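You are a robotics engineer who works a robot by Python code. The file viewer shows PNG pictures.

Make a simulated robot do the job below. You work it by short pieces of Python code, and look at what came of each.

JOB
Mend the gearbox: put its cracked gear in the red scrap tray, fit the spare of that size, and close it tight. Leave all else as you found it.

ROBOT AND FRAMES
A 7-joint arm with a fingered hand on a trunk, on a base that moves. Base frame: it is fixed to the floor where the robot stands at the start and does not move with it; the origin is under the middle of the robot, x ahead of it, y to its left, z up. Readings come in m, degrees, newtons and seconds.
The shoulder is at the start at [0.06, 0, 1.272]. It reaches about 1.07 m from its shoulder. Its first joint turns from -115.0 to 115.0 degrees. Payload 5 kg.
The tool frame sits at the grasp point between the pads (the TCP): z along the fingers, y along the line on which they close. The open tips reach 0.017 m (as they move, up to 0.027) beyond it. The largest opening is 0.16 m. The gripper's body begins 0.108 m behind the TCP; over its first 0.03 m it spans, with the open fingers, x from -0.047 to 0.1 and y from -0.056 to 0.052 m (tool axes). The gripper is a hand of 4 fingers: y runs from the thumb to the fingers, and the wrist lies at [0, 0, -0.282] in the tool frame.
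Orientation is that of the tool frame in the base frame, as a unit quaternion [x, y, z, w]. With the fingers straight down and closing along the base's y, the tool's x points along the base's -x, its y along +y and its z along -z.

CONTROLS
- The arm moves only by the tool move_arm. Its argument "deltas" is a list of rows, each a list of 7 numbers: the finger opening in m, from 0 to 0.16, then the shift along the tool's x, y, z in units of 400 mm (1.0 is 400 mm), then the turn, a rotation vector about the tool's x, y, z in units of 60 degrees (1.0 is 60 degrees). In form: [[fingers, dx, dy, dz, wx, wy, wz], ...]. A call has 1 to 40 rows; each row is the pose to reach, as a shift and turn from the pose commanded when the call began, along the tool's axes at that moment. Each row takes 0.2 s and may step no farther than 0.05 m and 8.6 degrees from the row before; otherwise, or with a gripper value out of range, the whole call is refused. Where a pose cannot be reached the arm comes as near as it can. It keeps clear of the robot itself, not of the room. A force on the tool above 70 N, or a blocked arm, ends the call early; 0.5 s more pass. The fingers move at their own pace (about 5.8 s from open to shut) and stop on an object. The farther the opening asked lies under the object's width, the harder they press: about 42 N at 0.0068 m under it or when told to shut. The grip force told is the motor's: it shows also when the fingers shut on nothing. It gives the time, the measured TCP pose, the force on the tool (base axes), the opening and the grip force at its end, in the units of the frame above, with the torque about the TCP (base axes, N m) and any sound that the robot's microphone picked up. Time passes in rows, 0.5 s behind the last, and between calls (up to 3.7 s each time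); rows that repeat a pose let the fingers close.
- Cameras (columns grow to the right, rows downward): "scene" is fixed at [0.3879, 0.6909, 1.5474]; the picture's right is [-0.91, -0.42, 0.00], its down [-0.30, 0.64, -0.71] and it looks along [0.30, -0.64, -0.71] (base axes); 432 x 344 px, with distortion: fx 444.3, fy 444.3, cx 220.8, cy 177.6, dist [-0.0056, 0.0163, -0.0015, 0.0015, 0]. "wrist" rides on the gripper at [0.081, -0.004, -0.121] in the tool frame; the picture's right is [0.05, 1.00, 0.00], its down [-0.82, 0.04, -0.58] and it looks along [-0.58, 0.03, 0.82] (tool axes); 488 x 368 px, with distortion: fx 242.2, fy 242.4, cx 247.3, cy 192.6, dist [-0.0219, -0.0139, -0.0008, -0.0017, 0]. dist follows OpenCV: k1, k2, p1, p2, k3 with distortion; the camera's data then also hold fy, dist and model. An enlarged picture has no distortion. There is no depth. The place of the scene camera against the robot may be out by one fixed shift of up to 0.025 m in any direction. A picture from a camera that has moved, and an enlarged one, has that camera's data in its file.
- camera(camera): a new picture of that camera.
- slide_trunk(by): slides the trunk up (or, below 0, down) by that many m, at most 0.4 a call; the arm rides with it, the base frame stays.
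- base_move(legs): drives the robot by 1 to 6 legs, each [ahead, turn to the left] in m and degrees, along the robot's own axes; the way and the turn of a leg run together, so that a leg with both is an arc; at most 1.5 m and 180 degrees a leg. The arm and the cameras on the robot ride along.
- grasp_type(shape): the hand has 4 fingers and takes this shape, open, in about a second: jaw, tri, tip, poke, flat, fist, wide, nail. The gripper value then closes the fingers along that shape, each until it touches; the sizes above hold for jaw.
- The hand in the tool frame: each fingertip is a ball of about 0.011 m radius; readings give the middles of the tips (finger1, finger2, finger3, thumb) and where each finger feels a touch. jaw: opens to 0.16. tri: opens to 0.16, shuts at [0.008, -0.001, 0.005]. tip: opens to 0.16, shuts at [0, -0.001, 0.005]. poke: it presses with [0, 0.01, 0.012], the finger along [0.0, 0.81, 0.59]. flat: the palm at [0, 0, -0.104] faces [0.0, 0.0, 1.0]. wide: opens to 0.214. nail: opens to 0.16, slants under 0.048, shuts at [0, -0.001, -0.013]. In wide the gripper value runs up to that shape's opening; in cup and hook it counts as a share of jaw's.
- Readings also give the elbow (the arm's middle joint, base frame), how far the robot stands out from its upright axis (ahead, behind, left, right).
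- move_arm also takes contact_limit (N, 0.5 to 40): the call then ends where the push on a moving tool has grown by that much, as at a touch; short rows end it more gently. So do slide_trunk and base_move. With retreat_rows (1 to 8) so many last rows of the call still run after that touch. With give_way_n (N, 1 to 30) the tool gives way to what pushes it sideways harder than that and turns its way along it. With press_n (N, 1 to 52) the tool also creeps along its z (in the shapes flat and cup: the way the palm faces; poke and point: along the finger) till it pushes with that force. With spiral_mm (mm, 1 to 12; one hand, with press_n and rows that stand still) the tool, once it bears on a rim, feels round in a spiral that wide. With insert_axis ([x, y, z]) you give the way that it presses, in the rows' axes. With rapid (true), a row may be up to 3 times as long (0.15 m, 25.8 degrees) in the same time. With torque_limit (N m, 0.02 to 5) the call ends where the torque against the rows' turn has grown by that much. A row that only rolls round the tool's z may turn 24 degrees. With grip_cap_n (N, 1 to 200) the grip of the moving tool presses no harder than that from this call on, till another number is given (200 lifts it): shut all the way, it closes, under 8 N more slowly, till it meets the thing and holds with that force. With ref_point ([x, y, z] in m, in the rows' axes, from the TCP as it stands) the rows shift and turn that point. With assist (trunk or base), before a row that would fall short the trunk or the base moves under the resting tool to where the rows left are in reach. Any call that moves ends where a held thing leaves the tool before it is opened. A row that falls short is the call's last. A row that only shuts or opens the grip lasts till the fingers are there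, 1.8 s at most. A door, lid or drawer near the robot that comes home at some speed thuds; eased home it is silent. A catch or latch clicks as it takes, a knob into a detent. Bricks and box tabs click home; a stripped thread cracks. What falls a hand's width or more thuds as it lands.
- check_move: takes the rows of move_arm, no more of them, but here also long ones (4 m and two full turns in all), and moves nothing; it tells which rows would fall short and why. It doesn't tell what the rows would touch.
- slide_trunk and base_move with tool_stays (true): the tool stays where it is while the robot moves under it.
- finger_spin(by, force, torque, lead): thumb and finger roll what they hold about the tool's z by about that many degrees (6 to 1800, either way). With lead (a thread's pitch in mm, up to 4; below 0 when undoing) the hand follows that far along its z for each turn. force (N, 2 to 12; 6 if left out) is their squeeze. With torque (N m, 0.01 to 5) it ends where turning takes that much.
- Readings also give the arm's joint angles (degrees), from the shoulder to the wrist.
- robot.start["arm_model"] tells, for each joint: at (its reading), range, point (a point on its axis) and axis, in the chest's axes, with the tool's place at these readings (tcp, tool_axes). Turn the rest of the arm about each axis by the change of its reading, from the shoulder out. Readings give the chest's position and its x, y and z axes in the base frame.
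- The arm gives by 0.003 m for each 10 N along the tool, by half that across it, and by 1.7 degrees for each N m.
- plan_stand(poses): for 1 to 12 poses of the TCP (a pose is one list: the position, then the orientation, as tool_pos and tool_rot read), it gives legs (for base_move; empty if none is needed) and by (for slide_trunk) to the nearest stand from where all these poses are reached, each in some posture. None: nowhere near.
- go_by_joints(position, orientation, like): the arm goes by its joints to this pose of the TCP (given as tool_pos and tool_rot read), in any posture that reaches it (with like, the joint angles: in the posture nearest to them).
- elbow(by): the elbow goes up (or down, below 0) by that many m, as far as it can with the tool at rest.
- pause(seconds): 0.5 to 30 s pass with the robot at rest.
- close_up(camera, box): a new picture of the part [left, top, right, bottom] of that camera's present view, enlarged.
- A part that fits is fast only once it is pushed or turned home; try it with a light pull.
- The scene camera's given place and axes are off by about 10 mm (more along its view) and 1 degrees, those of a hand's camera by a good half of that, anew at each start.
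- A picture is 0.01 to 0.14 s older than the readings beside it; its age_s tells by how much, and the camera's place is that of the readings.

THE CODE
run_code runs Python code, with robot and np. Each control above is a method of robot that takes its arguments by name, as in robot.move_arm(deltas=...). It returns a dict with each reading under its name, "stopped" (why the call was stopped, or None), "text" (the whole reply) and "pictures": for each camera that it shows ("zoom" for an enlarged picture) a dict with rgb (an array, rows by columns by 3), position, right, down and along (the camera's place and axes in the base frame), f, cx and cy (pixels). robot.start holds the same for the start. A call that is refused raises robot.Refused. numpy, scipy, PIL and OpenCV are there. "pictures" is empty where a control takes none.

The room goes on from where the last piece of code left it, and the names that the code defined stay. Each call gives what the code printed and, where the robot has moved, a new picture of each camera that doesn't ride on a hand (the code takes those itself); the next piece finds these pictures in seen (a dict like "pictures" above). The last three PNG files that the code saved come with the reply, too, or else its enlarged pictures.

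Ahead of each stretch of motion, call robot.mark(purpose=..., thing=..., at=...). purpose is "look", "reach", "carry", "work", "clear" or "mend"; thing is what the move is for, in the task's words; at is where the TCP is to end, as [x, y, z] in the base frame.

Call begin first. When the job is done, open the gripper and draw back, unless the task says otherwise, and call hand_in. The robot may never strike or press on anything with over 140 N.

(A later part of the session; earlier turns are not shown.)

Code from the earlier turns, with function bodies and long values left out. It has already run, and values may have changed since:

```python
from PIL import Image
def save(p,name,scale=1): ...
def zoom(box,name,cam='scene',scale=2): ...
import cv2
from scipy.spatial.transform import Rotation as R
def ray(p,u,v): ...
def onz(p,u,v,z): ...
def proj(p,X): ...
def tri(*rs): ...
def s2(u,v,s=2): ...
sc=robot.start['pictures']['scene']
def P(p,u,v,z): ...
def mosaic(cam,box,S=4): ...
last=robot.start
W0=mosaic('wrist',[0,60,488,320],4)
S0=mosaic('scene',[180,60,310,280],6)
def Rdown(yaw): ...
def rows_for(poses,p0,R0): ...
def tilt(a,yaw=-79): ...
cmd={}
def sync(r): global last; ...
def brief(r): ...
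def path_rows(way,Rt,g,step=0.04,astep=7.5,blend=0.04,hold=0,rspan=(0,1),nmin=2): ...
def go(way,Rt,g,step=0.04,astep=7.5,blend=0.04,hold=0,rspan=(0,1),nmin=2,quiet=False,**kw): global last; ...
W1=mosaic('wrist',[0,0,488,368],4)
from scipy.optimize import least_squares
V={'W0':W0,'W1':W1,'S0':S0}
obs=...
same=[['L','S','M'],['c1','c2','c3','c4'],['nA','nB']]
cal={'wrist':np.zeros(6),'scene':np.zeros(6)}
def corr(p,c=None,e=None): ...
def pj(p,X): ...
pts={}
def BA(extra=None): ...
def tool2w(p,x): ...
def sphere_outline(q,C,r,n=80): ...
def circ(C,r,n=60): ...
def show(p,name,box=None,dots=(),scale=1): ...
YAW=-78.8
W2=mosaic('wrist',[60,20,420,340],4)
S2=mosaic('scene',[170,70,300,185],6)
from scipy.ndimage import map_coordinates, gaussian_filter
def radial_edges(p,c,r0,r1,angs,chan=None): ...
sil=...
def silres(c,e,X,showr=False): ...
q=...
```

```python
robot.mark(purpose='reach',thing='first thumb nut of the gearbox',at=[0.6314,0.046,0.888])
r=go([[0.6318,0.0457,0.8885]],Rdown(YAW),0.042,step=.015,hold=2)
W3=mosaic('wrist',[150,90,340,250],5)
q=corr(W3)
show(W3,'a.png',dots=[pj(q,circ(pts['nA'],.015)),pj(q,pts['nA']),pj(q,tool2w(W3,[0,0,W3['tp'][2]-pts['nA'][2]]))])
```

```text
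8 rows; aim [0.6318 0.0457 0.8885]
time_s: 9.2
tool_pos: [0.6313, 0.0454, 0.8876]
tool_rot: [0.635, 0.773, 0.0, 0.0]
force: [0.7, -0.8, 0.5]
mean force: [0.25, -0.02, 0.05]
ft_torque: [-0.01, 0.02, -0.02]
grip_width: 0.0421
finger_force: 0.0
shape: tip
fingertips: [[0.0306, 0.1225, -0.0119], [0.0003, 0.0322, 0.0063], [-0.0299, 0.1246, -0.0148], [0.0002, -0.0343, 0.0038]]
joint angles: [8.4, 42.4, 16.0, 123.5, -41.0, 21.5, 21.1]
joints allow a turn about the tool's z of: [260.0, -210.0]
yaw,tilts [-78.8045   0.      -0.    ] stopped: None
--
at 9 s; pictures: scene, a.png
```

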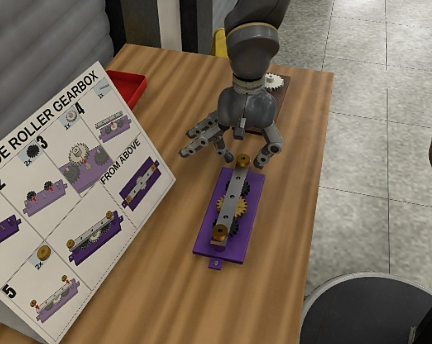

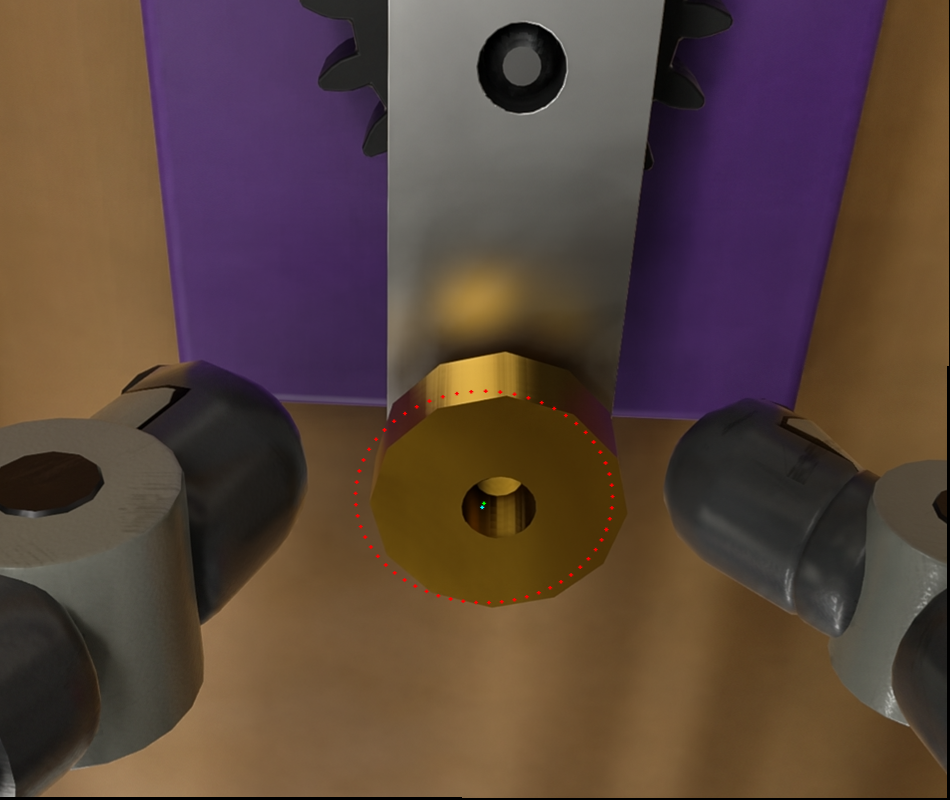

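```python
V['W3']=W3
obs['W3']={'nA':(498.5,507),'h1':(522.5,67.5)}
sil+= [('W3',1,radial_edges(W3,(745,480),65,100,np.arange(150,265,12))),('W3',3,radial_edges(W3,(205,462),80,120,np.arange(-85,25,12)))]
PE={}
def BA(extra=None,sp=.0008,sr=.0015,verbose=True):
    names=sorted({n for o in obs.values() for n in o})
    X0=[]
    for n in names:
        v=[k for k in obs if n in obs[k]][0]
        X0.append(pts.get(n,onz(corr(V[v]),*obs[v][n],.86)))
    wv=[k for k in obs if V[k]['cam']=='wrist']
    x0=np.r_[cal['wrist'],cal['scene'],np.zeros(6*len(wv)),np.ravel(X0)]
    def un(x): return {'wrist':x[:6],'scene':x[6:12]},dict(zip(wv,x[12:12+6*len(wv)].reshape(-1,6))),dict(zip(names,x[12+6*len(wv):].reshape(-1,3)))
    def res(x,show=False):
        c,e,X=un(x);out=[c['wrist'][:3]/.004,c['wrist'][3:]/.008,c['scene'][:3]/.018,c['scene'][3:]/.015]
        for k in wv: out+= [e[k][:3]/sp,e[k][3:]/sr]
        for k,o in obs.items():
            q=corr(V[k],c[V[k]['cam']],e.get(k))
            d=pj(q,np.array([X[n] for n in o]))-np.array(list(o.values()))
            if show: print(k,dict(zip(o,np.round(np.linalg.norm(d,axis=1),1).tolist())),'' if k not in e else np.round(e[k]*1000,2))
            out.append(d.ravel()/0.7)
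        for g in same:
            z=np.array([X[n][2] for n in g if n in X]);out.append((z-z.mean())/.0002)
        if extra: out.append(extra(c,e,X))
        return np.concatenate(out)
    s=least_squares(res,x0,x_scale=.001);res(s.x,verbose)
    c,e,X=un(s.x);sd=np.sqrt(np.diag(np.linalg.pinv(s.jac.T@s.jac)));cs,_,Xs=un(sd)
    cal.update(c);pts.update(X);PE.update(e)
    if verbose:
        for k in c: print(k,np.round(c[k]*1000,1),'+-',np.round(cs[k]*1000,1))
        for n in names: print(n,X[n],'+-',np.round(Xs[n]*1000,1))
def ex(c,e,X): return silres(c,e,X)/2
BA(ex)
def intool(k,X):
    e=PE[k];Rt=R.from_rotvec(e[3:])*R.from_quat(V[k]['tq'])
    return Rt.inv().apply(np.array(X)-V[k]['tp']-e[:3])
print(intool('W3',pts['nA']), np.linalg.norm(pts['nA']-pts['nB']), np.linalg.norm(pts['h1']-pts['h3']))
```

```text
W0 {'L': 0.3, 'S': 0.3, 'M': 0.2, 'c1': 0.3, 'c2': 0.3, 'c3': 0.8, 'c4': 0.9, 't2': 0.2} [ 0.09  0.17  0.73  0.04 -1.04  0.66]
W1 {'L': 0.2, 'S': 0.6, 'M': 0.7, 'c1': 0.6, 'c2': 0.6, 'c3': 0.7, 'c4': 0.2, 't2': 0.1, 'nA': 0.2} [ 0.32 -0.4  -0.59  0.49  0.29  0.01]
S0 {'L': 0.1, 'S': 0.4, 'M': 0.5, 'c1': 0.2, 'c2': 0.4, 'c3': 0.9, 'c4': 0.5, 'nA': 0.3, 'nB': 0.0, 'h1': 0.2, 'h2': 0.0, 'h3': 0.0} 
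W2 {'nA': 0.3, 'M': 0.6, 'S': 0.5, 'c3': 0.7, 'c4': 0.5, 'h1': 0.2} [ 0.16 -0.07 -0.41  0.33 -0.06 -1.46]
W3 {'nA': 0.1, 'h1': 0.2} [-1.4   0.23 -0.04 -0.03  0.1   0.32]
wrist [-1.2 -2.2  5.2 -0.4  3.8 -4.4] +- [0.7 0.5 1.  2.1 2.3 2.4]
scene [  8.4  17.7   6.8  -5.1  -2.  -13.6] +- [2.8 2.2 4.3 2.5 2.9 3.2]
L [ 0.7106 -0.3251  0.8544] +- [0.9 0.9 1. ]
M [ 0.6835 -0.1569  0.8544] +- [0.6 0.8 1. ]
S [ 0.6964 -0.2361  0.8544] +- [0.7 0.8 1. ]
c1 [ 0.6701 -0.387   0.8298] +- [1.1 1.1 1.1]
c2 [ 0.7684 -0.3717  0.8296] +- [1.1 1.1 1.1]
c3 [ 0.7255 -0.1045  0.8298] +- [0.6 0.7 1.1]
c4 [ 0.6277 -0.1205  0.8296] +- [0.6 0.8 1.1]
h1 [0.6226 0.0906 0.8719] +- [0.7 0.7 1. ]
h2 [0.6116 0.1437 0.8719] +- [0.9 0.9 1.1]
h3 [0.6007 0.1967 0.8719] +- [1.  0.9 1.1]
nA [0.632  0.0451 0.8862] +- [0.6 0.6 1. ]
nB [0.5917 0.2411 0.8862] +- [1.1 1.  1. ]
t2 [ 1.2138 -0.3454  0.8188] +- [2.4 1.9 2.2]
[-0.0009  0.0019  0.0014] 0.2001259959347095 0.10834760100756169
at 9 s; pictures: none, as the robot has not moved
```

```python
def tshift(d): return cmd['p']+cmd['R'].apply(d)
r=go([tshift([-0.0008,0.0019,0.0004])],None,0.034,quiet=True)
gA=cmd['p'].copy();print(gA)
robot.mark(purpose='work',thing='first thumb nut: unscrew',at=gA.tolist())
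r=robot.finger_spin(by=-360,lead=-1.25,force=8);sync(r);brief(r)
W4=mosaic('wrist',[150,90,340,250],5)
q=corr(W4)
show(W4,'a.png',dots=[pj(q,circ(pts['nA'],.015)),pj(q,pts['nA']),pj(q,pts['h1'])])
```

```text
[0.6338 0.0453 0.8881]
time_s: 48.5
tool_pos: [0.6554, 0.0457, 0.8913]
tool_rot: [-0.042, 0.998, 0.021, 0.033]
force: [0.9, 0.4, 0.4]
mean force: [0.17, -0.04, 0.07]
ft_torque: [0.03, 0.0, 0.01]
grip_width: 0.0344
finger_force: 0.1
shape: tip
fingertips: [[0.03, 0.1251, -0.0152], [-0.0009, 0.0275, 0.006], [-0.0299, 0.1246, -0.0148], [0.0, -0.0295, 0.0039]]
joint angles: [20.0, 44.9, 27.0, 122.8, -60.6, 23.0, -48.7]
fingers rolled: -176.0
strokes: 6
stopped: it turns too hard, or the strokes slip, at about 0.30 N m
yaw,tilts [ 4.9021 -3.678   2.5684] stopped: it turns too hard, or the strokes slip, at about 0.30 N m
--
at 48 s; pictures: scene, a.png
```

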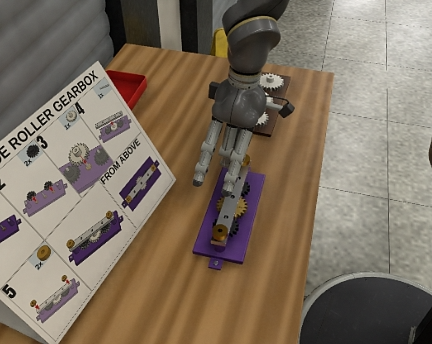

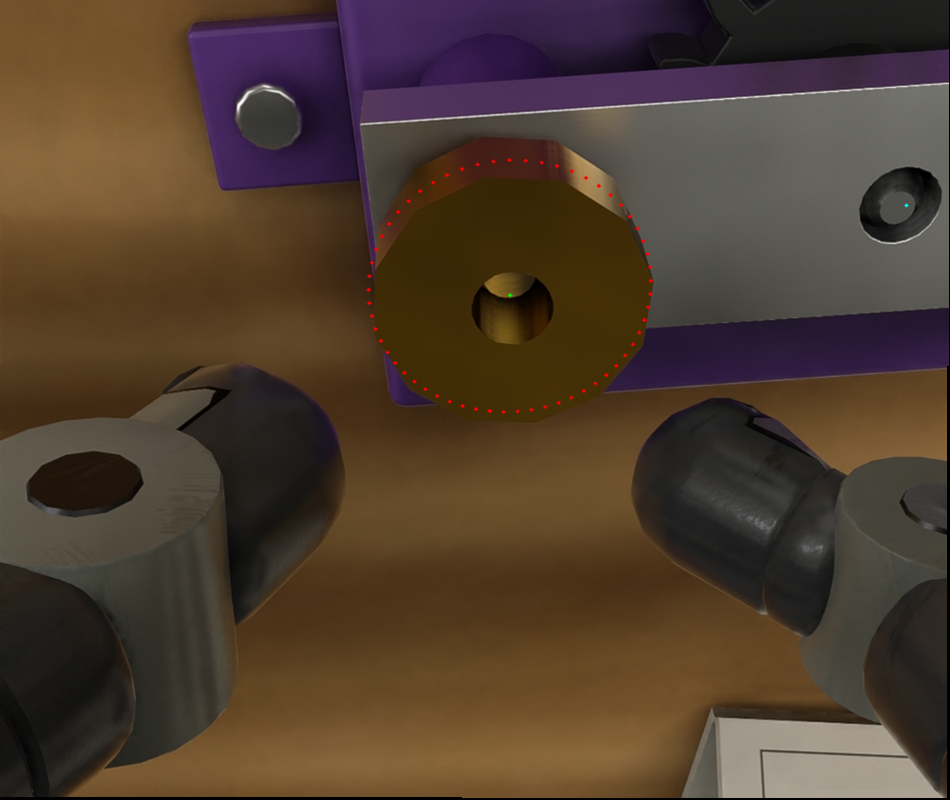

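```python
print(r['text'])
S4=mosaic('scene',[180,60,310,280],6)
a=np.hstack([S0['rgb'][480:800,230:520],S4['rgb'][480:800,230:520]])
Image.fromarray(cv2.resize(a,None,fx=3,fy=3,interpolation=cv2.INTER_CUBIC)).save('a.png')
V['W4']=W4;V['S4']=S4
obs['W4']={'nA4':(512.5,308),'h1':(900,205),'sA':(268.5,117),'bA1':(360,124)}
obs['W1'].update(sA=(1041,288),bA1=(1022,222))
BA(ex)
```

```text
time_s: 48.5
tool_pos: [0.6554, 0.0457, 0.8913]
tool_rot: [-0.042, 0.998, 0.021, 0.033]
force: [0.9, 0.4, 0.4]
mean force: [0.17, -0.04, 0.07]
ft_torque: [0.03, 0.0, 0.01]
grip_width: 0.0344
finger_force: 0.1
shape: tip
fingertips: [[0.03, 0.1251, -0.0152], [-0.0009, 0.0275, 0.006], [-0.0299, 0.1246, -0.0148], [0.0, -0.0295, 0.0039]]
joint angles: [20.0, 44.9, 27.0, 122.8, -60.6, 23.0, -48.7]
elbow: [0.4929, -0.0842, 1.5196]
trunk travel left (down, up): [-0.881, 0.109]
robot x, y, heading: [0.1459, 0.0003, 0.1]
stands out: [0.558, 0.302, 0.345, 0.345]
chest position: [0.1473, 0.0007, 1.2728]
chest axes: [[1.0, 0.0012, -0.0001], [-0.0012, 1.0, 0.0], [0.0001, 0.0, 1.0]]
fingers rolled: -176.0
strokes: 6
stopped: it turns too hard, or the strokes slip, at about 0.30 N m
W0 {'L': 0.3, 'S': 0.3, 'M': 0.2, 'c1': 0.3, 'c2': 0.3, 'c3': 0.8, 'c4': 0.9, 't2': 0.2} [ 0.08  0.18  0.7   0.05 -1.03  0.63]
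W1 {'L': 0.2, 'S': 0.5, 'M': 0.6, 'c1': 0.6, 'c2': 0.6, 'c3': 0.6, 'c4': 0.3, 't2': 0.1, 'nA': 0.3, 'sA': 0.2, 'bA1': 0.0} [ 0.36 -0.41 -0.6   0.58  0.26  0.02]
S0 {'L': 0.0, 'S': 0.4, 'M': 0.5, 'c1': 0.2, 'c2': 0.3, 'c3': 0.9, 'c4': 0.6, 'nA': 0.5, 'nB': 0.0, 'h1': 0.3, 'h2': 0.0, 'h3': 0.0} 
W2 {'nA': 0.5, 'M': 0.5, 'S': 0.5, 'c3': 0.6, 'c4': 0.5, 'h1': 0.3} [ 0.22 -0.17 -0.6   0.22 -0.14 -1.44]
W3 {'nA': 0.1, 'h1': 0.2} [-1.35  0.15 -0.17 -0.03  0.11  0.33]
W4 {'nA4': 0.0, 'h1': 0.1, 'sA': 0.1, 'bA1': 0.0} [-0.25  0.04  0.46 -0.12  0.05 -0.02]
wrist [-1.1 -2.2  5.1 -0.2  3.4 -4.1] +- [0.6 0.5 0.9 2.  2.1 2.2]
scene [  8.2  17.4   6.1  -5.4  -1.9 -13.1] +- [2.7 2.1 4.  2.4 2.8 2.9]
L [ 0.7105 -0.3252  0.8543] +- [0.9 0.9 1. ]
M [ 0.6836 -0.1568  0.8544] +- [0.6 0.7 0.9]
S [ 0.6963 -0.2361  0.8543] +- [0.7 0.8 1. ]
bA1 [0.621  0.0279 0.872 ] +- [0.5 0.5 1.2]
c1 [ 0.67   -0.3871  0.8297] +- [1. 1. 1.]
c2 [ 0.7683 -0.3718  0.8296] +- [1.1 1.  1. ]
c3 [ 0.7256 -0.1045  0.8297] +- [0.6 0.7 1. ]
c4 [ 0.6277 -0.1204  0.8296] +- [0.6 0.7 1. ]
h1 [0.6227 0.0905 0.8715] +- [0.5 0.5 0.9]
h2 [0.6118 0.1436 0.8715] +- [0.7 0.8 0.9]
h3 [0.601  0.1966 0.8715] +- [0.8 0.8 0.9]
nA [0.6321 0.0452 0.8863] +- [0.5 0.5 0.9]
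nA4 [  87.8316   22.1218 -155.8578] +- [390.5 453.4 237.3]
nB [0.5918 0.2414 0.8863] +- [0.9 0.9 0.9]
sA [0.638  0.0143 0.8311] +- [0.6 0.5 1.5]
t2 [ 1.2139 -0.3457  0.8186] +- [2.3 1.8 2. ]
at 48 s; pictures: a.png
```

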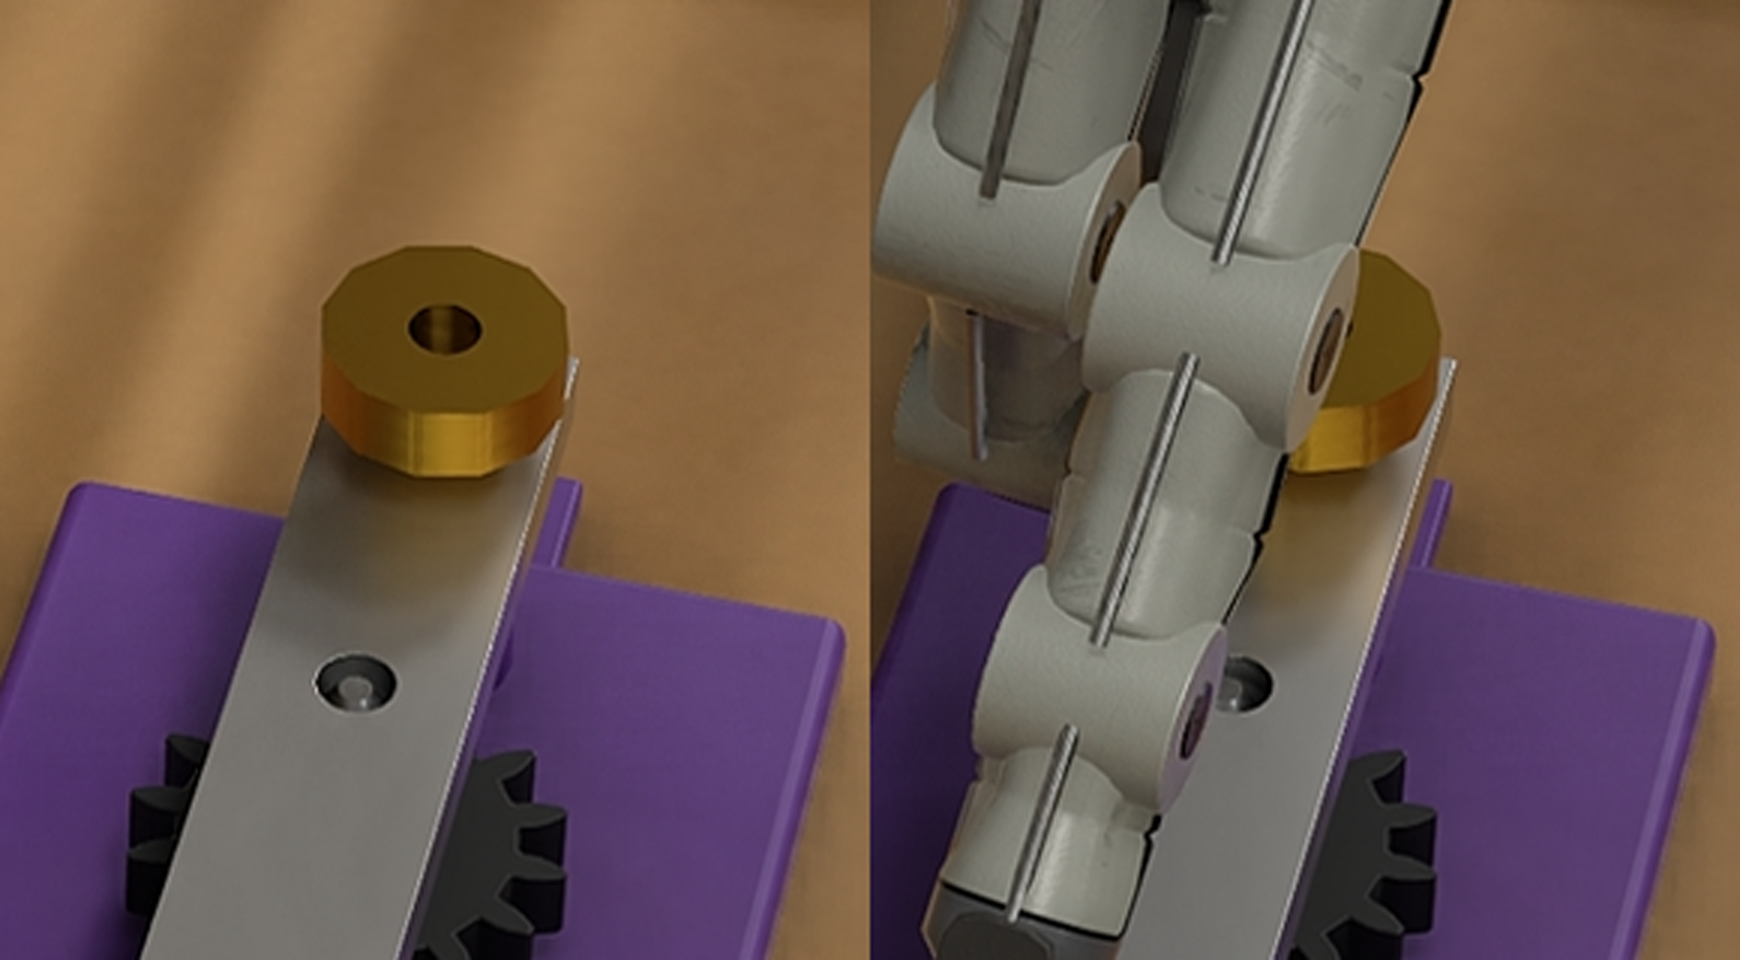

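```python
del obs['W4']['nA4']; del pts['nA4']
sc['cam']='scene'
print('sheet',onz(corr(W1,e=PE['W1']),1607,220,.821),onz(corr(sc),175,181,.821),onz(corr(sc),42,344,.821))
def yaw_of(Rr): return (Rr*R.from_quat([0,1,0,0]).inv()).as_euler('zyx',degrees=True)[0]
def ease(total,mx,ramp=2):
    for n in range(1,41):
        v=np.minimum(1,np.minimum(np.arange(1,n+1),np.arange(n,0,-1))/float(ramp));u=np.cumsum(v)/v.sum()
        if np.diff(np.r_[0,u]).max()*abs(total)<=mx: return u
def run(poses,quiet=False,**kw):
    global last
    r=robot.move_arm(deltas=rows_for(poses,cmd['p'],cmd['R']),**kw);last=r
    if r['stopped'] or 'press_n' in kw or 'give_way_n' in kw: sync(r)
    else: cmd['p']=np.array(poses[-1][1],float);cmd['R']=poses[-1][2]
    if not quiet: print(len(poses),'rows; aim',np.array(poses[-1][1]));brief(r)
    return r
def roll_poses(p,Rr,deg,dz,g,mx=22):
    """deg>0: anticlockwise seen from above"""
    return [(g,np.array(p)+[0,0,dz*u],R.from_euler('z',deg*u,degrees=True)*Rr) for u in ease(deg,mx)]
def line_poses(p,Ra,p2,Rb,g,us):
    rv=(Ra.inv()*Rb).as_rotvec()
    return [(g,np.array(p)+(np.array(p2)-np.array(p))*u,Ra*R.from_rotvec(rv*u)) for u in us]
pA=np.array([0.6322,0.0452,0.8925])
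robot.mark(purpose='mend',thing='first thumb nut: grip anew, clear of the bar',at=[0.6322,0.0452,0.8905])
p1=cmd['p']+[0,0,.003]
ps=line_poses(cmd['p'],cmd['R'],p1,Rdown(3),.046,[.5,1])+line_poses(p1,Rdown(3),pA,Rdown(-10),.046,[.3,.7,1])+roll_poses(pA,Rdown(-10),-190,0,.042)
try: r=run(ps)
except robot.Refused as e: print('refused',e)
W5=mosaic('wrist',[150,90,340,250],5)
q=corr(W5)
show(W5,'a.png',dots=[pj(q,circ(pts['nA']+[0,0,.001],.015)),pj(q,pts['nA']+[0,0,.001]),pj(q,pts['h1'])])
```

```text
sheet [0.7633 0.1149 0.821 ] [0.7638 0.1149 0.821 ] [0.7732 0.5349 0.821 ]
15 rows; aim [0.6322 0.0452 0.8925]
time_s: 51.9
tool_pos: [0.6318, 0.0452, 0.8918]
tool_rot: [0.984, -0.176, -0.001, 0.001]
force: [-0.7, 0.1, -0.1]
ft_torque: [-0.04, -0.01, -0.01]
grip_width: 0.0416
finger_force: 0.1
shape: tip
fingertips: [[0.0299, 0.1223, -0.0142], [0.0005, 0.0305, 0.0049], [-0.0299, 0.1246, -0.0148], [-0.0002, -0.0327, 0.0039]]
joint angles: [-15.5, 40.9, -10.4, 123.5, 17.5, 20.2, 91.1]
joints allow a turn about the tool's z of: [140.0, -330.0]
yaw,tilts [159.7185   0.133   -0.0927] stopped: None
--
at 52 s; pictures: scene, a.png
```

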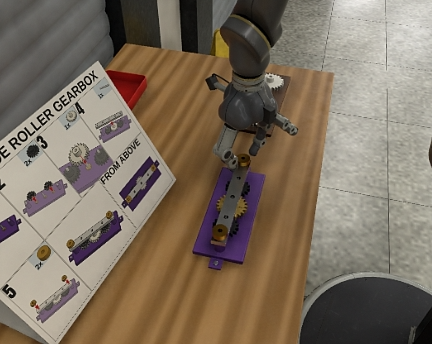

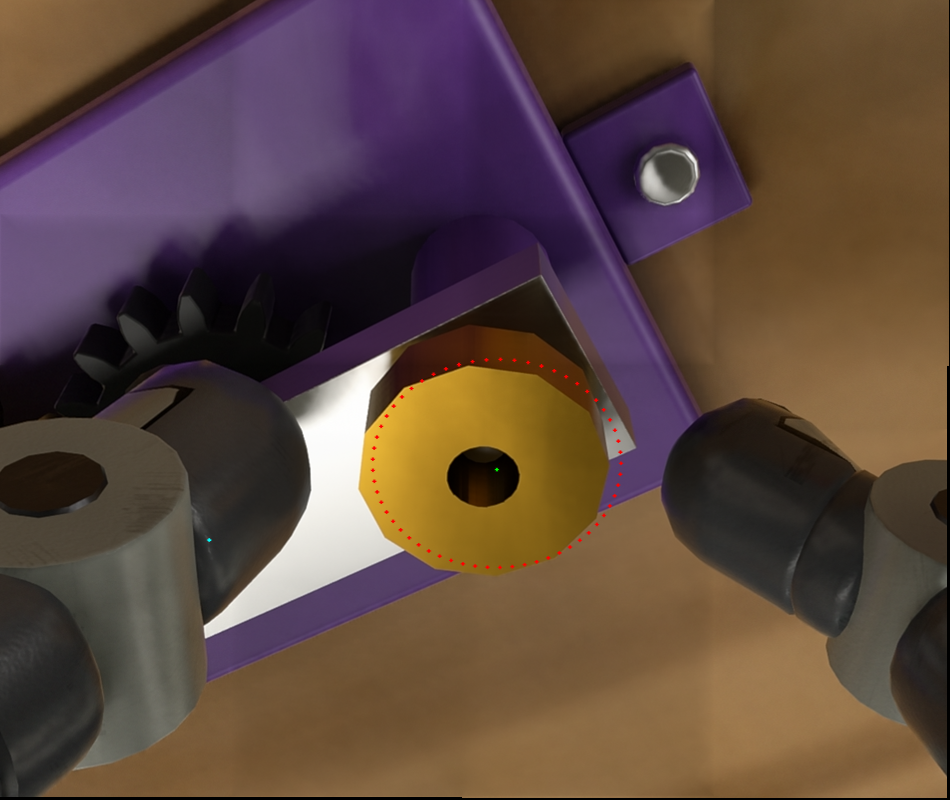

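```python
def toolcam(p):
    """the corrected wrist camera, in a frame at the TCP with base axes"""
    q=corr(p);q['position']=q['position']-p['tp'];return q
def edgefit(q,model,x0,xs,widths=(14,8,4,3),prior=None,sig=1.0):
    im=np.stack([gaussian_filter(np.sqrt(q['rgb'][...,i].astype(float)),sig) for i in range(3)],-1)
    x=np.array(x0,float)
    for w in widths:
        Pm,Tm=model(x);uv=pj(q,Pm);t=pj(q,Pm+Tm*1e-4)-uv;t/=np.linalg.norm(t,axis=1)[:,None];n=np.stack([t[:,1],-t[:,0]],1)
        s=np.arange(-w,w+.01,.25)
        U=uv[:,None,:]+s[None,:,None]*n[:,None,:]
        prof=np.stack([map_coordinates(im[...,i],[U[...,1],U[...,0]],order=3,prefilter=False,mode='nearest') for i in range(3)],-1)
        g=np.linalg.norm(np.gradient(prof,axis=1),axis=2)*4
        i=np.argmax(g*np.exp(-.5*(s/w/1.2)**2),1);tg=uv+s[i][:,None]*n;gw=np.clip(g[np.arange(len(i)),i]/.4,0,1)
        def res(x):
            rr=((pj(q,model(x)[0])-tg)*n).sum(1)*gw
            return rr if prior is None else np.r_[rr,prior(x)]
        sol=least_squares(res,x,x_scale=xs,loss='cauchy',f_scale=max(.7,w/5));x=sol.x
    return x,float(np.median(np.abs(sol.fun)))
def ring(C,r,n=40,Rm=None):
    t=np.linspace(0,2*np.pi,n,endpoint=False);P_=r*np.stack([np.cos(t),np.sin(t),0*t],1);T=np.stack([-np.sin(t),np.cos(t),0*t],1)
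    if Rm is not None: P_=Rm.apply(P_);T=Rm.apply(T)
    return np.array(C)+P_,T
RN=0.015;RH=0.0043
def nutmodel(x):
    Rm=R.from_rotvec([x[4],x[5],0])*R.from_rotvec([0,0,x[3]]) if len(x)>4 else R.from_rotvec([0,0,x[3]])
    a=np.radians(np.arange(13)*30);v=RN*np.stack([np.cos(a),np.sin(a),0*a],1)
    P_=np.vstack([v[i]+(v[i+1]-v[i])*s for i in range(12) for s in (.15,.3,.5,.7,.85)]);T=np.repeat(np.diff(v,axis=0),5,0);T/=np.linalg.norm(T,axis=1)[:,None]
    P2,T2=ring([0,0,0],RH,24)
    return x[:3]+Rm.apply(np.vstack([P_,P2])),Rm.apply(np.vstack([T,T2]))
def fitnut(p,uv,z,free=False,q=None):
    q=toolcam(p) if q is None else q;best=None
    for a in (0,10,20):
        x0=np.r_[onz(q,*uv,z),np.radians(a)]
        x,c=edgefit(q,nutmodel,x0,[.001]*3+[.05])
        if free: x,c=edgefit(q,nutmodel,np.r_[x,0,0],[.001]*3+[.05]*3)
        if best is None or c<best[1]: best=(x,c)
    return best
for k,p,uv,z in (('W2',W2,(736.5,522.5),-.052),('W3',W3,(498.5,507),-.001),('W4',W4,(512.5,308),-.004),('W5',W5,(483,476),-.004)):
    x,c=fitnut(p,uv,z);print(k,'rel',x[:3]*1000,'abs',x[:3]+p['tp'],'angle',np.degrees(x[3])%30,c)
V['W5']=W5;obs['W5']={'sA':(667.5,174)}
print('sA rel',onz(toolcam(W5),667.5,174,pts['sA'][2]-W5['tp'][2])+W5['tp']-pts['sA'])
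show(W5,'a.png',dots=[pj(toolcam(W5),nutmodel(x)[0])])
```

```text
W2 rel [ -2.5006   0.117  -50.4758] abs [0.6317 0.0458 0.8881] angle 11.630874861150273 0.13773775991044607
W3 rel [1.9031 0.4038 0.0554] abs [0.6332 0.0458 0.8877] angle 11.696071470971297 0.01709720181242616
W4 rel [-22.7752  -0.1958  -3.4596] abs [0.6326 0.0455 0.8878] angle 19.405332176116353 0.1404174975555435
W5 rel [ 1.6184  1.3386 -1.5779] abs [0.6334 0.0465 0.8902] angle 19.3033666998029 0.185681822003253
sA rel [0.002  0.0009 0.    ]
at 52 s; pictures: a.png
```

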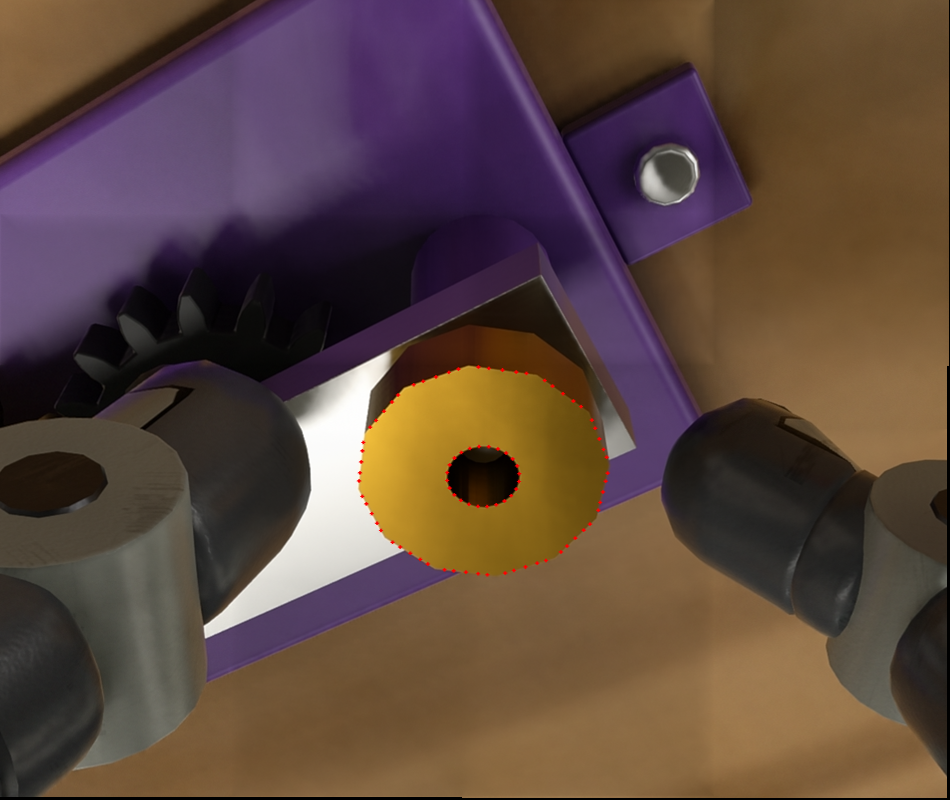

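```python
pA=cmd['p']+[.0012,.0012,0]
robot.mark(purpose='work',thing='first thumb nut: unscrew',at=(pA+[0,0,.0015]).tolist())
r=run([(0.036,pA,cmd['R']),(0.0,pA,cmd['R']),(0.0,pA,cmd['R']),(0.0,pA,cmd['R'])],grip_cap_n=8)
def nutlook(name='a.png',uv=(487,480),z=-.002,free=False):
    p=mosaic('wrist',[150,90,340,250],5)
    x,c=fitnut(p,uv,z,free);print('nut rel',x[:3]*1000,'tool',R.from_quat(p['tq']).inv().apply(x[:3])*1000,'abs',x[:3]+p['tp'],'angle',np.degrees(x[3])%30,np.degrees(x[4:]),'fit',c)
    show(p,name,dots=[pj(toolcam(p),nutmodel(x)[0])]);return p,x
W6,x6=nutlook('a.png')
r=run(roll_poses(cmd['p'],cmd['R'],300,.0015,0.0)+[roll_poses(cmd['p'],cmd['R'],300,.0015,0.0)[-1]]*2,torque_limit=.25)
W7,x7=nutlook('b.png')
```

```text
4 rows; aim [0.6334 0.0464 0.8925]
time_s: 54.0
tool_pos: [0.6327, 0.0457, 0.8928]
tool_rot: [0.985, -0.174, -0.001, 0.0]
force: [-0.1, -1.7, 0.8]
mean force: [0.08, -1.32, -0.1]
ft_torque: [-0.01, -0.01, 0.04]
grip_width: 0.0246
finger_force: 7.2
shape: tip
fingertips: [[0.0304, 0.1023, 0.0013], [-0.0005, 0.0224, 0.0062], [-0.0299, 0.1033, 0.0], [0.0001, -0.0245, 0.0041]]
touch: [-, [-0.001, 0.0156, 0.0063], -, [0.0014, -0.0132, 0.006]]
joint angles: [-15.5, 41.0, -10.4, 123.2, 17.4, 20.5, 90.9]
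joints allow a turn about the tool's z of: [130.0, -330.0]
yaw,tilts [159.9641   0.1128   0.0199] stopped: None
--
nut rel [ 1.3261  0.7769 -4.1152] tool [ 0.9877 -1.1856  4.1129] abs [0.634  0.0465 0.8887] angle 19.34665588278198 [] fit 0.17293724236320232
17 rows; aim [0.6334 0.0464 0.894 ]
time_s: 57.7
tool_pos: [0.6328, 0.0474, 0.8948]
tool_rot: [0.768, -0.64, 0.002, 0.003]
force: [-2.0, 0.1, 0.4]
mean force: [-2.76, -0.14, 0.37]
ft_torque: [0.0, 0.02, -0.04]
grip_width: 0.0247
finger_force: 7.9
shape: tip
fingertips: [[0.0298, 0.0959, 0.0047], [-0.0003, 0.0226, 0.0066], [-0.0303, 0.0957, 0.0047], [-0.0003, -0.0227, 0.0029]]
touch: [-, [0.0003, 0.0153, 0.0064], -, [-0.0008, -0.0132, 0.0068]]
joint angles: [29.7, 49.9, 40.3, 123.4, -76.5, 38.3, -138.4]
joints allow a turn about the tool's z of: [360.0, -30.0]
yaw,tilts [100.389    0.044   -0.4109] stopped: None
--
nut rel [-0.1991 -2.5051 -6.079 ] tool [2.386  0.6351 6.0969] abs [0.6326 0.0449 0.8887] angle 7.231424225893065 [] fit 0.17130037986369123
at 58 s; pictures: scene, a.png, b.png
```

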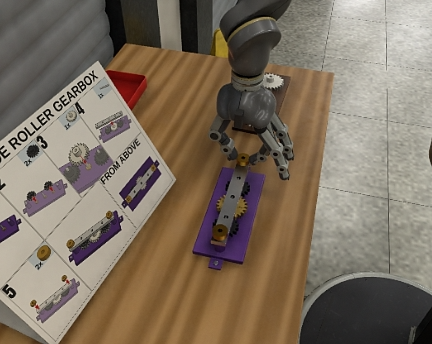

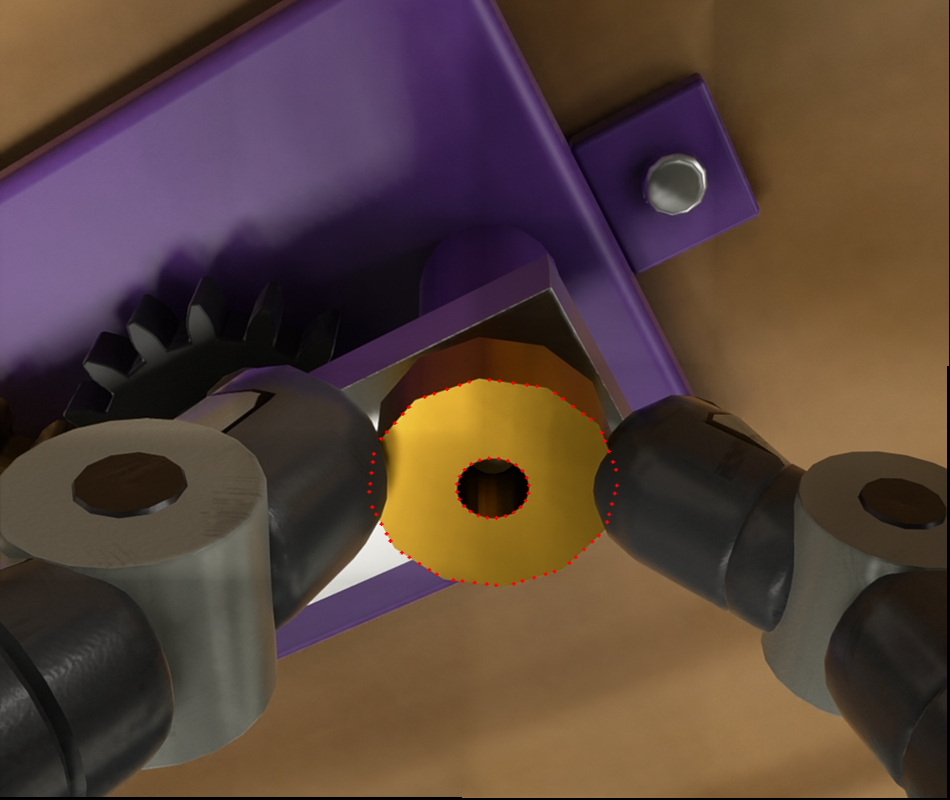

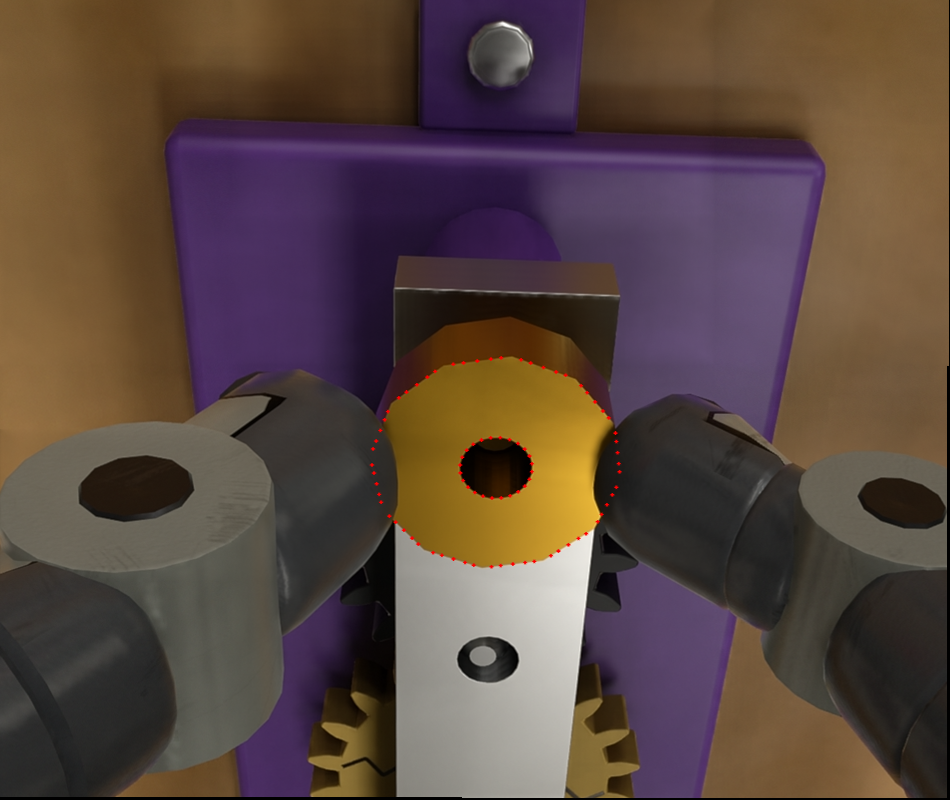

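```python
def scenezoom(X,half=36):
    u,v=proj(corr(sc),np.array(X))[0]
    z=robot.close_up(camera='scene',box=[int(u-half),int(v-half*.79),int(u+half),int(v+half*.79)])['pictures']['zoom'];z['cam']='scene';return z
def nutrise(n,p=None,dz0=0,name='c.png'):
    p=scenezoom(pts[n]) if p is None else p
    q=corr(p);best=None
    for a in (0,10,20):
      for d in (-.002,0,.002):
        f=lambda x: nutmodel(np.r_[pts[n]+x[0]*np.array(q['right'])+[0,0,x[1]],x[2]])
        x,c=edgefit(q,f,[0,dz0+d,np.radians(a)],[.001,.001,.05],widths=(5,3,2),sig=.7)
        if best is None or c<best[1]: best=(x,c)
    x,c=best;print(n,'side %.2f rise %.2f mm angle %.1f fit %.2f'%(x[0]*1000,x[1]*1000,np.degrees(x[2])%30,c))
    u,v=pj(q,pts[n])[0]
    show(p,name,box=[max(0,u-130),max(0,v-100),u+130,v+110],scale=3,dots=[pj(q,f(x)[0][::3])]);return x
nutrise('nA',S0);nutrise('nB',S0);nutrise('nA',None,.002)
```

```text
nA side -0.03 rise -0.14 mm angle 11.0 fit 0.03
nB side -0.10 rise 0.01 mm angle 10.9 fit 0.04
nA side 0.02 rise 1.70 mm angle 7.5 fit 0.01
at 58 s; pictures: c.png
```

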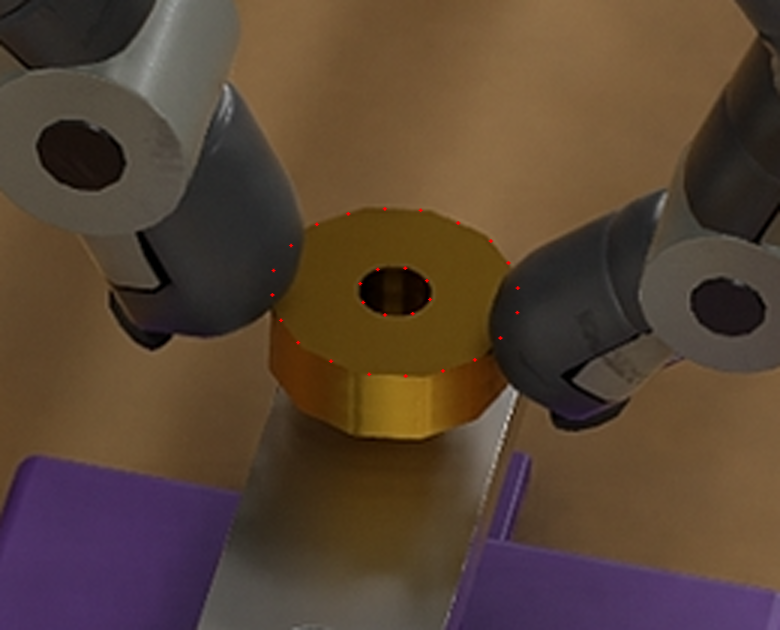

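```python
def regrip(p_to,deg,gopen=.040,cap=8,lift=.001,quiet=True):
    p=cmd['p'];Rr=cmd['R'];p_to=np.array(p_to,float)
    ps=[(gopen,p,Rr)]
    us=ease(deg,23)
    ps+=[(gopen,p+(p_to+[0,0,lift]-p)*u,R.from_euler('z',deg*u,degrees=True)*Rr) for u in us]
    Re=ps[-1][2]
    ps+=[(gopen-.004,p_to,Re),(0.0,p_to,Re),(0.0,p_to,Re)]
    r=run(ps,quiet=quiet,grip_cap_n=cap)
    short(r);return r
def short(r): print('t',r['time_s'],'pos',r['tool_pos'],'yaw %.1f'%yaw_of(R.from_quat(r['tool_rot'])),'F',r.get('mean force',r['force']),'T',r['ft_torque'],'w',r['grip_width'],r['finger_force'],'touch',r.get('touch'),'stopped',r['stopped'],[l for l in r['text'].split('\n') if 'sound' in l or 'heard' in l or 'allow' in l])
def stroke(deg,pitch=1.5,mx=22,**kw):
    ps=roll_poses(cmd['p'],cmd['R'],deg,deg/360*pitch/1000,0.0,mx);ps+=[ps[-1]]*2
    r=run(ps,quiet=True,**kw);short(r);return r
robot.mark(purpose='work',thing='first thumb nut: unscrew',at=[0.6331,0.0459,0.893])
r=regrip([0.6331,0.0459,0.8912],-360)
if not r['stopped']:
    W8,x8=nutlook('a.png')
    r=stroke(360,torque_limit=.25)
    W9,x9=nutlook('b.png');nutrise('nA',None,.0032)
```

```text
t 64.2 pos [0.6328, 0.0465, 0.8914] yaw 100.1 F [-2.26, -0.23, 0.08] T [-0.03, 0.03, -0.03] w 0.0252 8.4 touch [None, [-0.0002, 0.0149, 0.0056], None, [-0.0013, -0.0136, 0.0038]] stopped None ["joints allow a turn about the tool's z of: [70.0, -360.0]"]
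nut rel [ 1.0069 -1.1082 -0.7662] tool [ 1.2683 -0.7987  0.7632] abs [0.6338 0.0454 0.8906] angle 7.40378350061867 [] fit 0.19199508798664494
t 68.4 pos [0.6319, 0.0462, 0.8928] yaw 100.0 F [-1.53, -0.23, -0.22] T [0.03, 0.03, -0.01] w 0.0253 8.1 touch [None, [0.0013, 0.0143, 0.0059], None, [-0.0011, -0.0143, 0.0034]] stopped None ["joints allow a turn about the tool's z of: [360.0, -30.0]"]
nut rel [ 0.9168 -1.3436 -1.8216] tool [ 1.4793 -0.6678  1.8248] abs [0.6328 0.0449 0.891 ] angle 7.039547774629467 [] fit 0.19182108301327352
nA side -0.01 rise 2.94 mm angle 6.6 fit 0.01
at 68 s; pictures: scene, a.png, b.png, c.png
```

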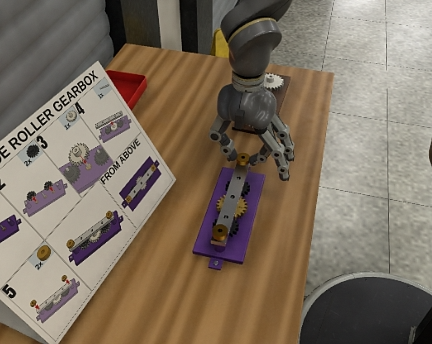

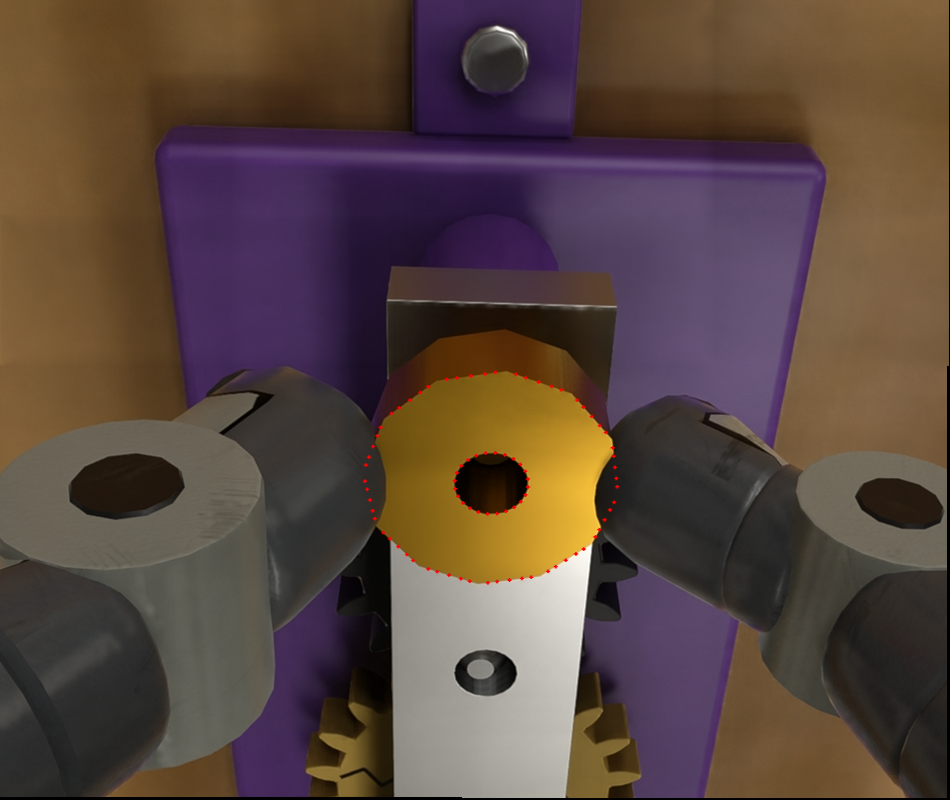

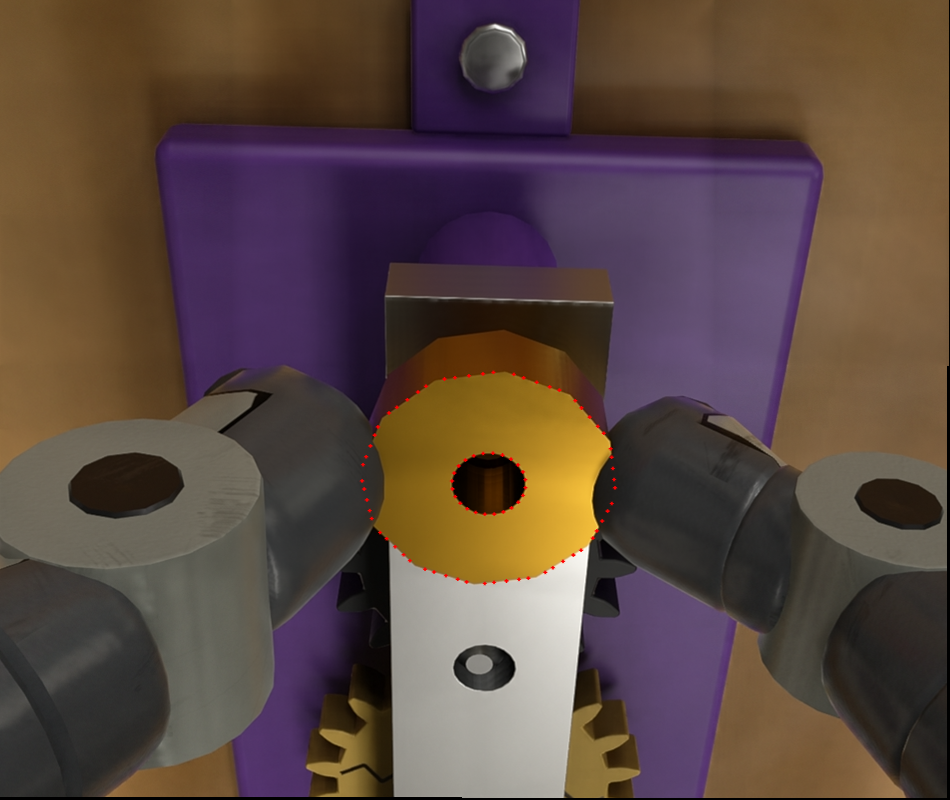

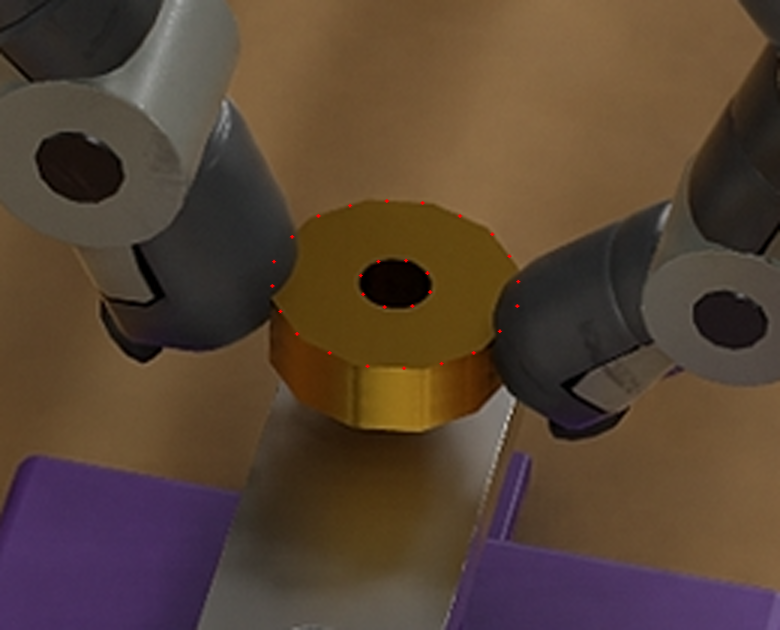

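```python
r=regrip([0.6327,0.0457,0.8914],-360)
if not r['stopped']:
    r=stroke(360,pitch=2.2,torque_limit=.25)
    W9,x9=nutlook('b.png');nutrise('nA',None,.0045)
```

```text
t 74.8 pos [0.6313, 0.0474, 0.891] yaw 100.0 F [-0.83, 0.31, -0.27] T [-0.02, 0.01, -0.01] w 0.0254 8.0 touch [None, [0.0012, 0.0143, 0.006], None, [-0.0014, -0.0141, 0.0035]] stopped None ["joints allow a turn about the tool's z of: [70.0, -360.0]"]
t 78.9 pos [0.6304, 0.0458, 0.8933] yaw 100.3 F [-1.41, 1.35, -2.74] T [0.01, 0.02, -0.05] w 0.0242 8.1 touch [None, [0.0002, 0.0144, 0.0063], None, [-0.0007, -0.015, 0.004]] stopped None ["joints allow a turn about the tool's z of: [360.0, -30.0]"]
nut rel [ 2.4423 -0.5918 -1.3095] tool [ 1.0227 -2.2968  1.3072] abs [0.6328 0.0452 0.892 ] angle 6.351915413167361 [] fit 0.20943223862466226
nA side 0.03 rise 4.20 mm angle 5.9 fit 0.02
at 79 s; pictures: scene, b.png, c.png
```

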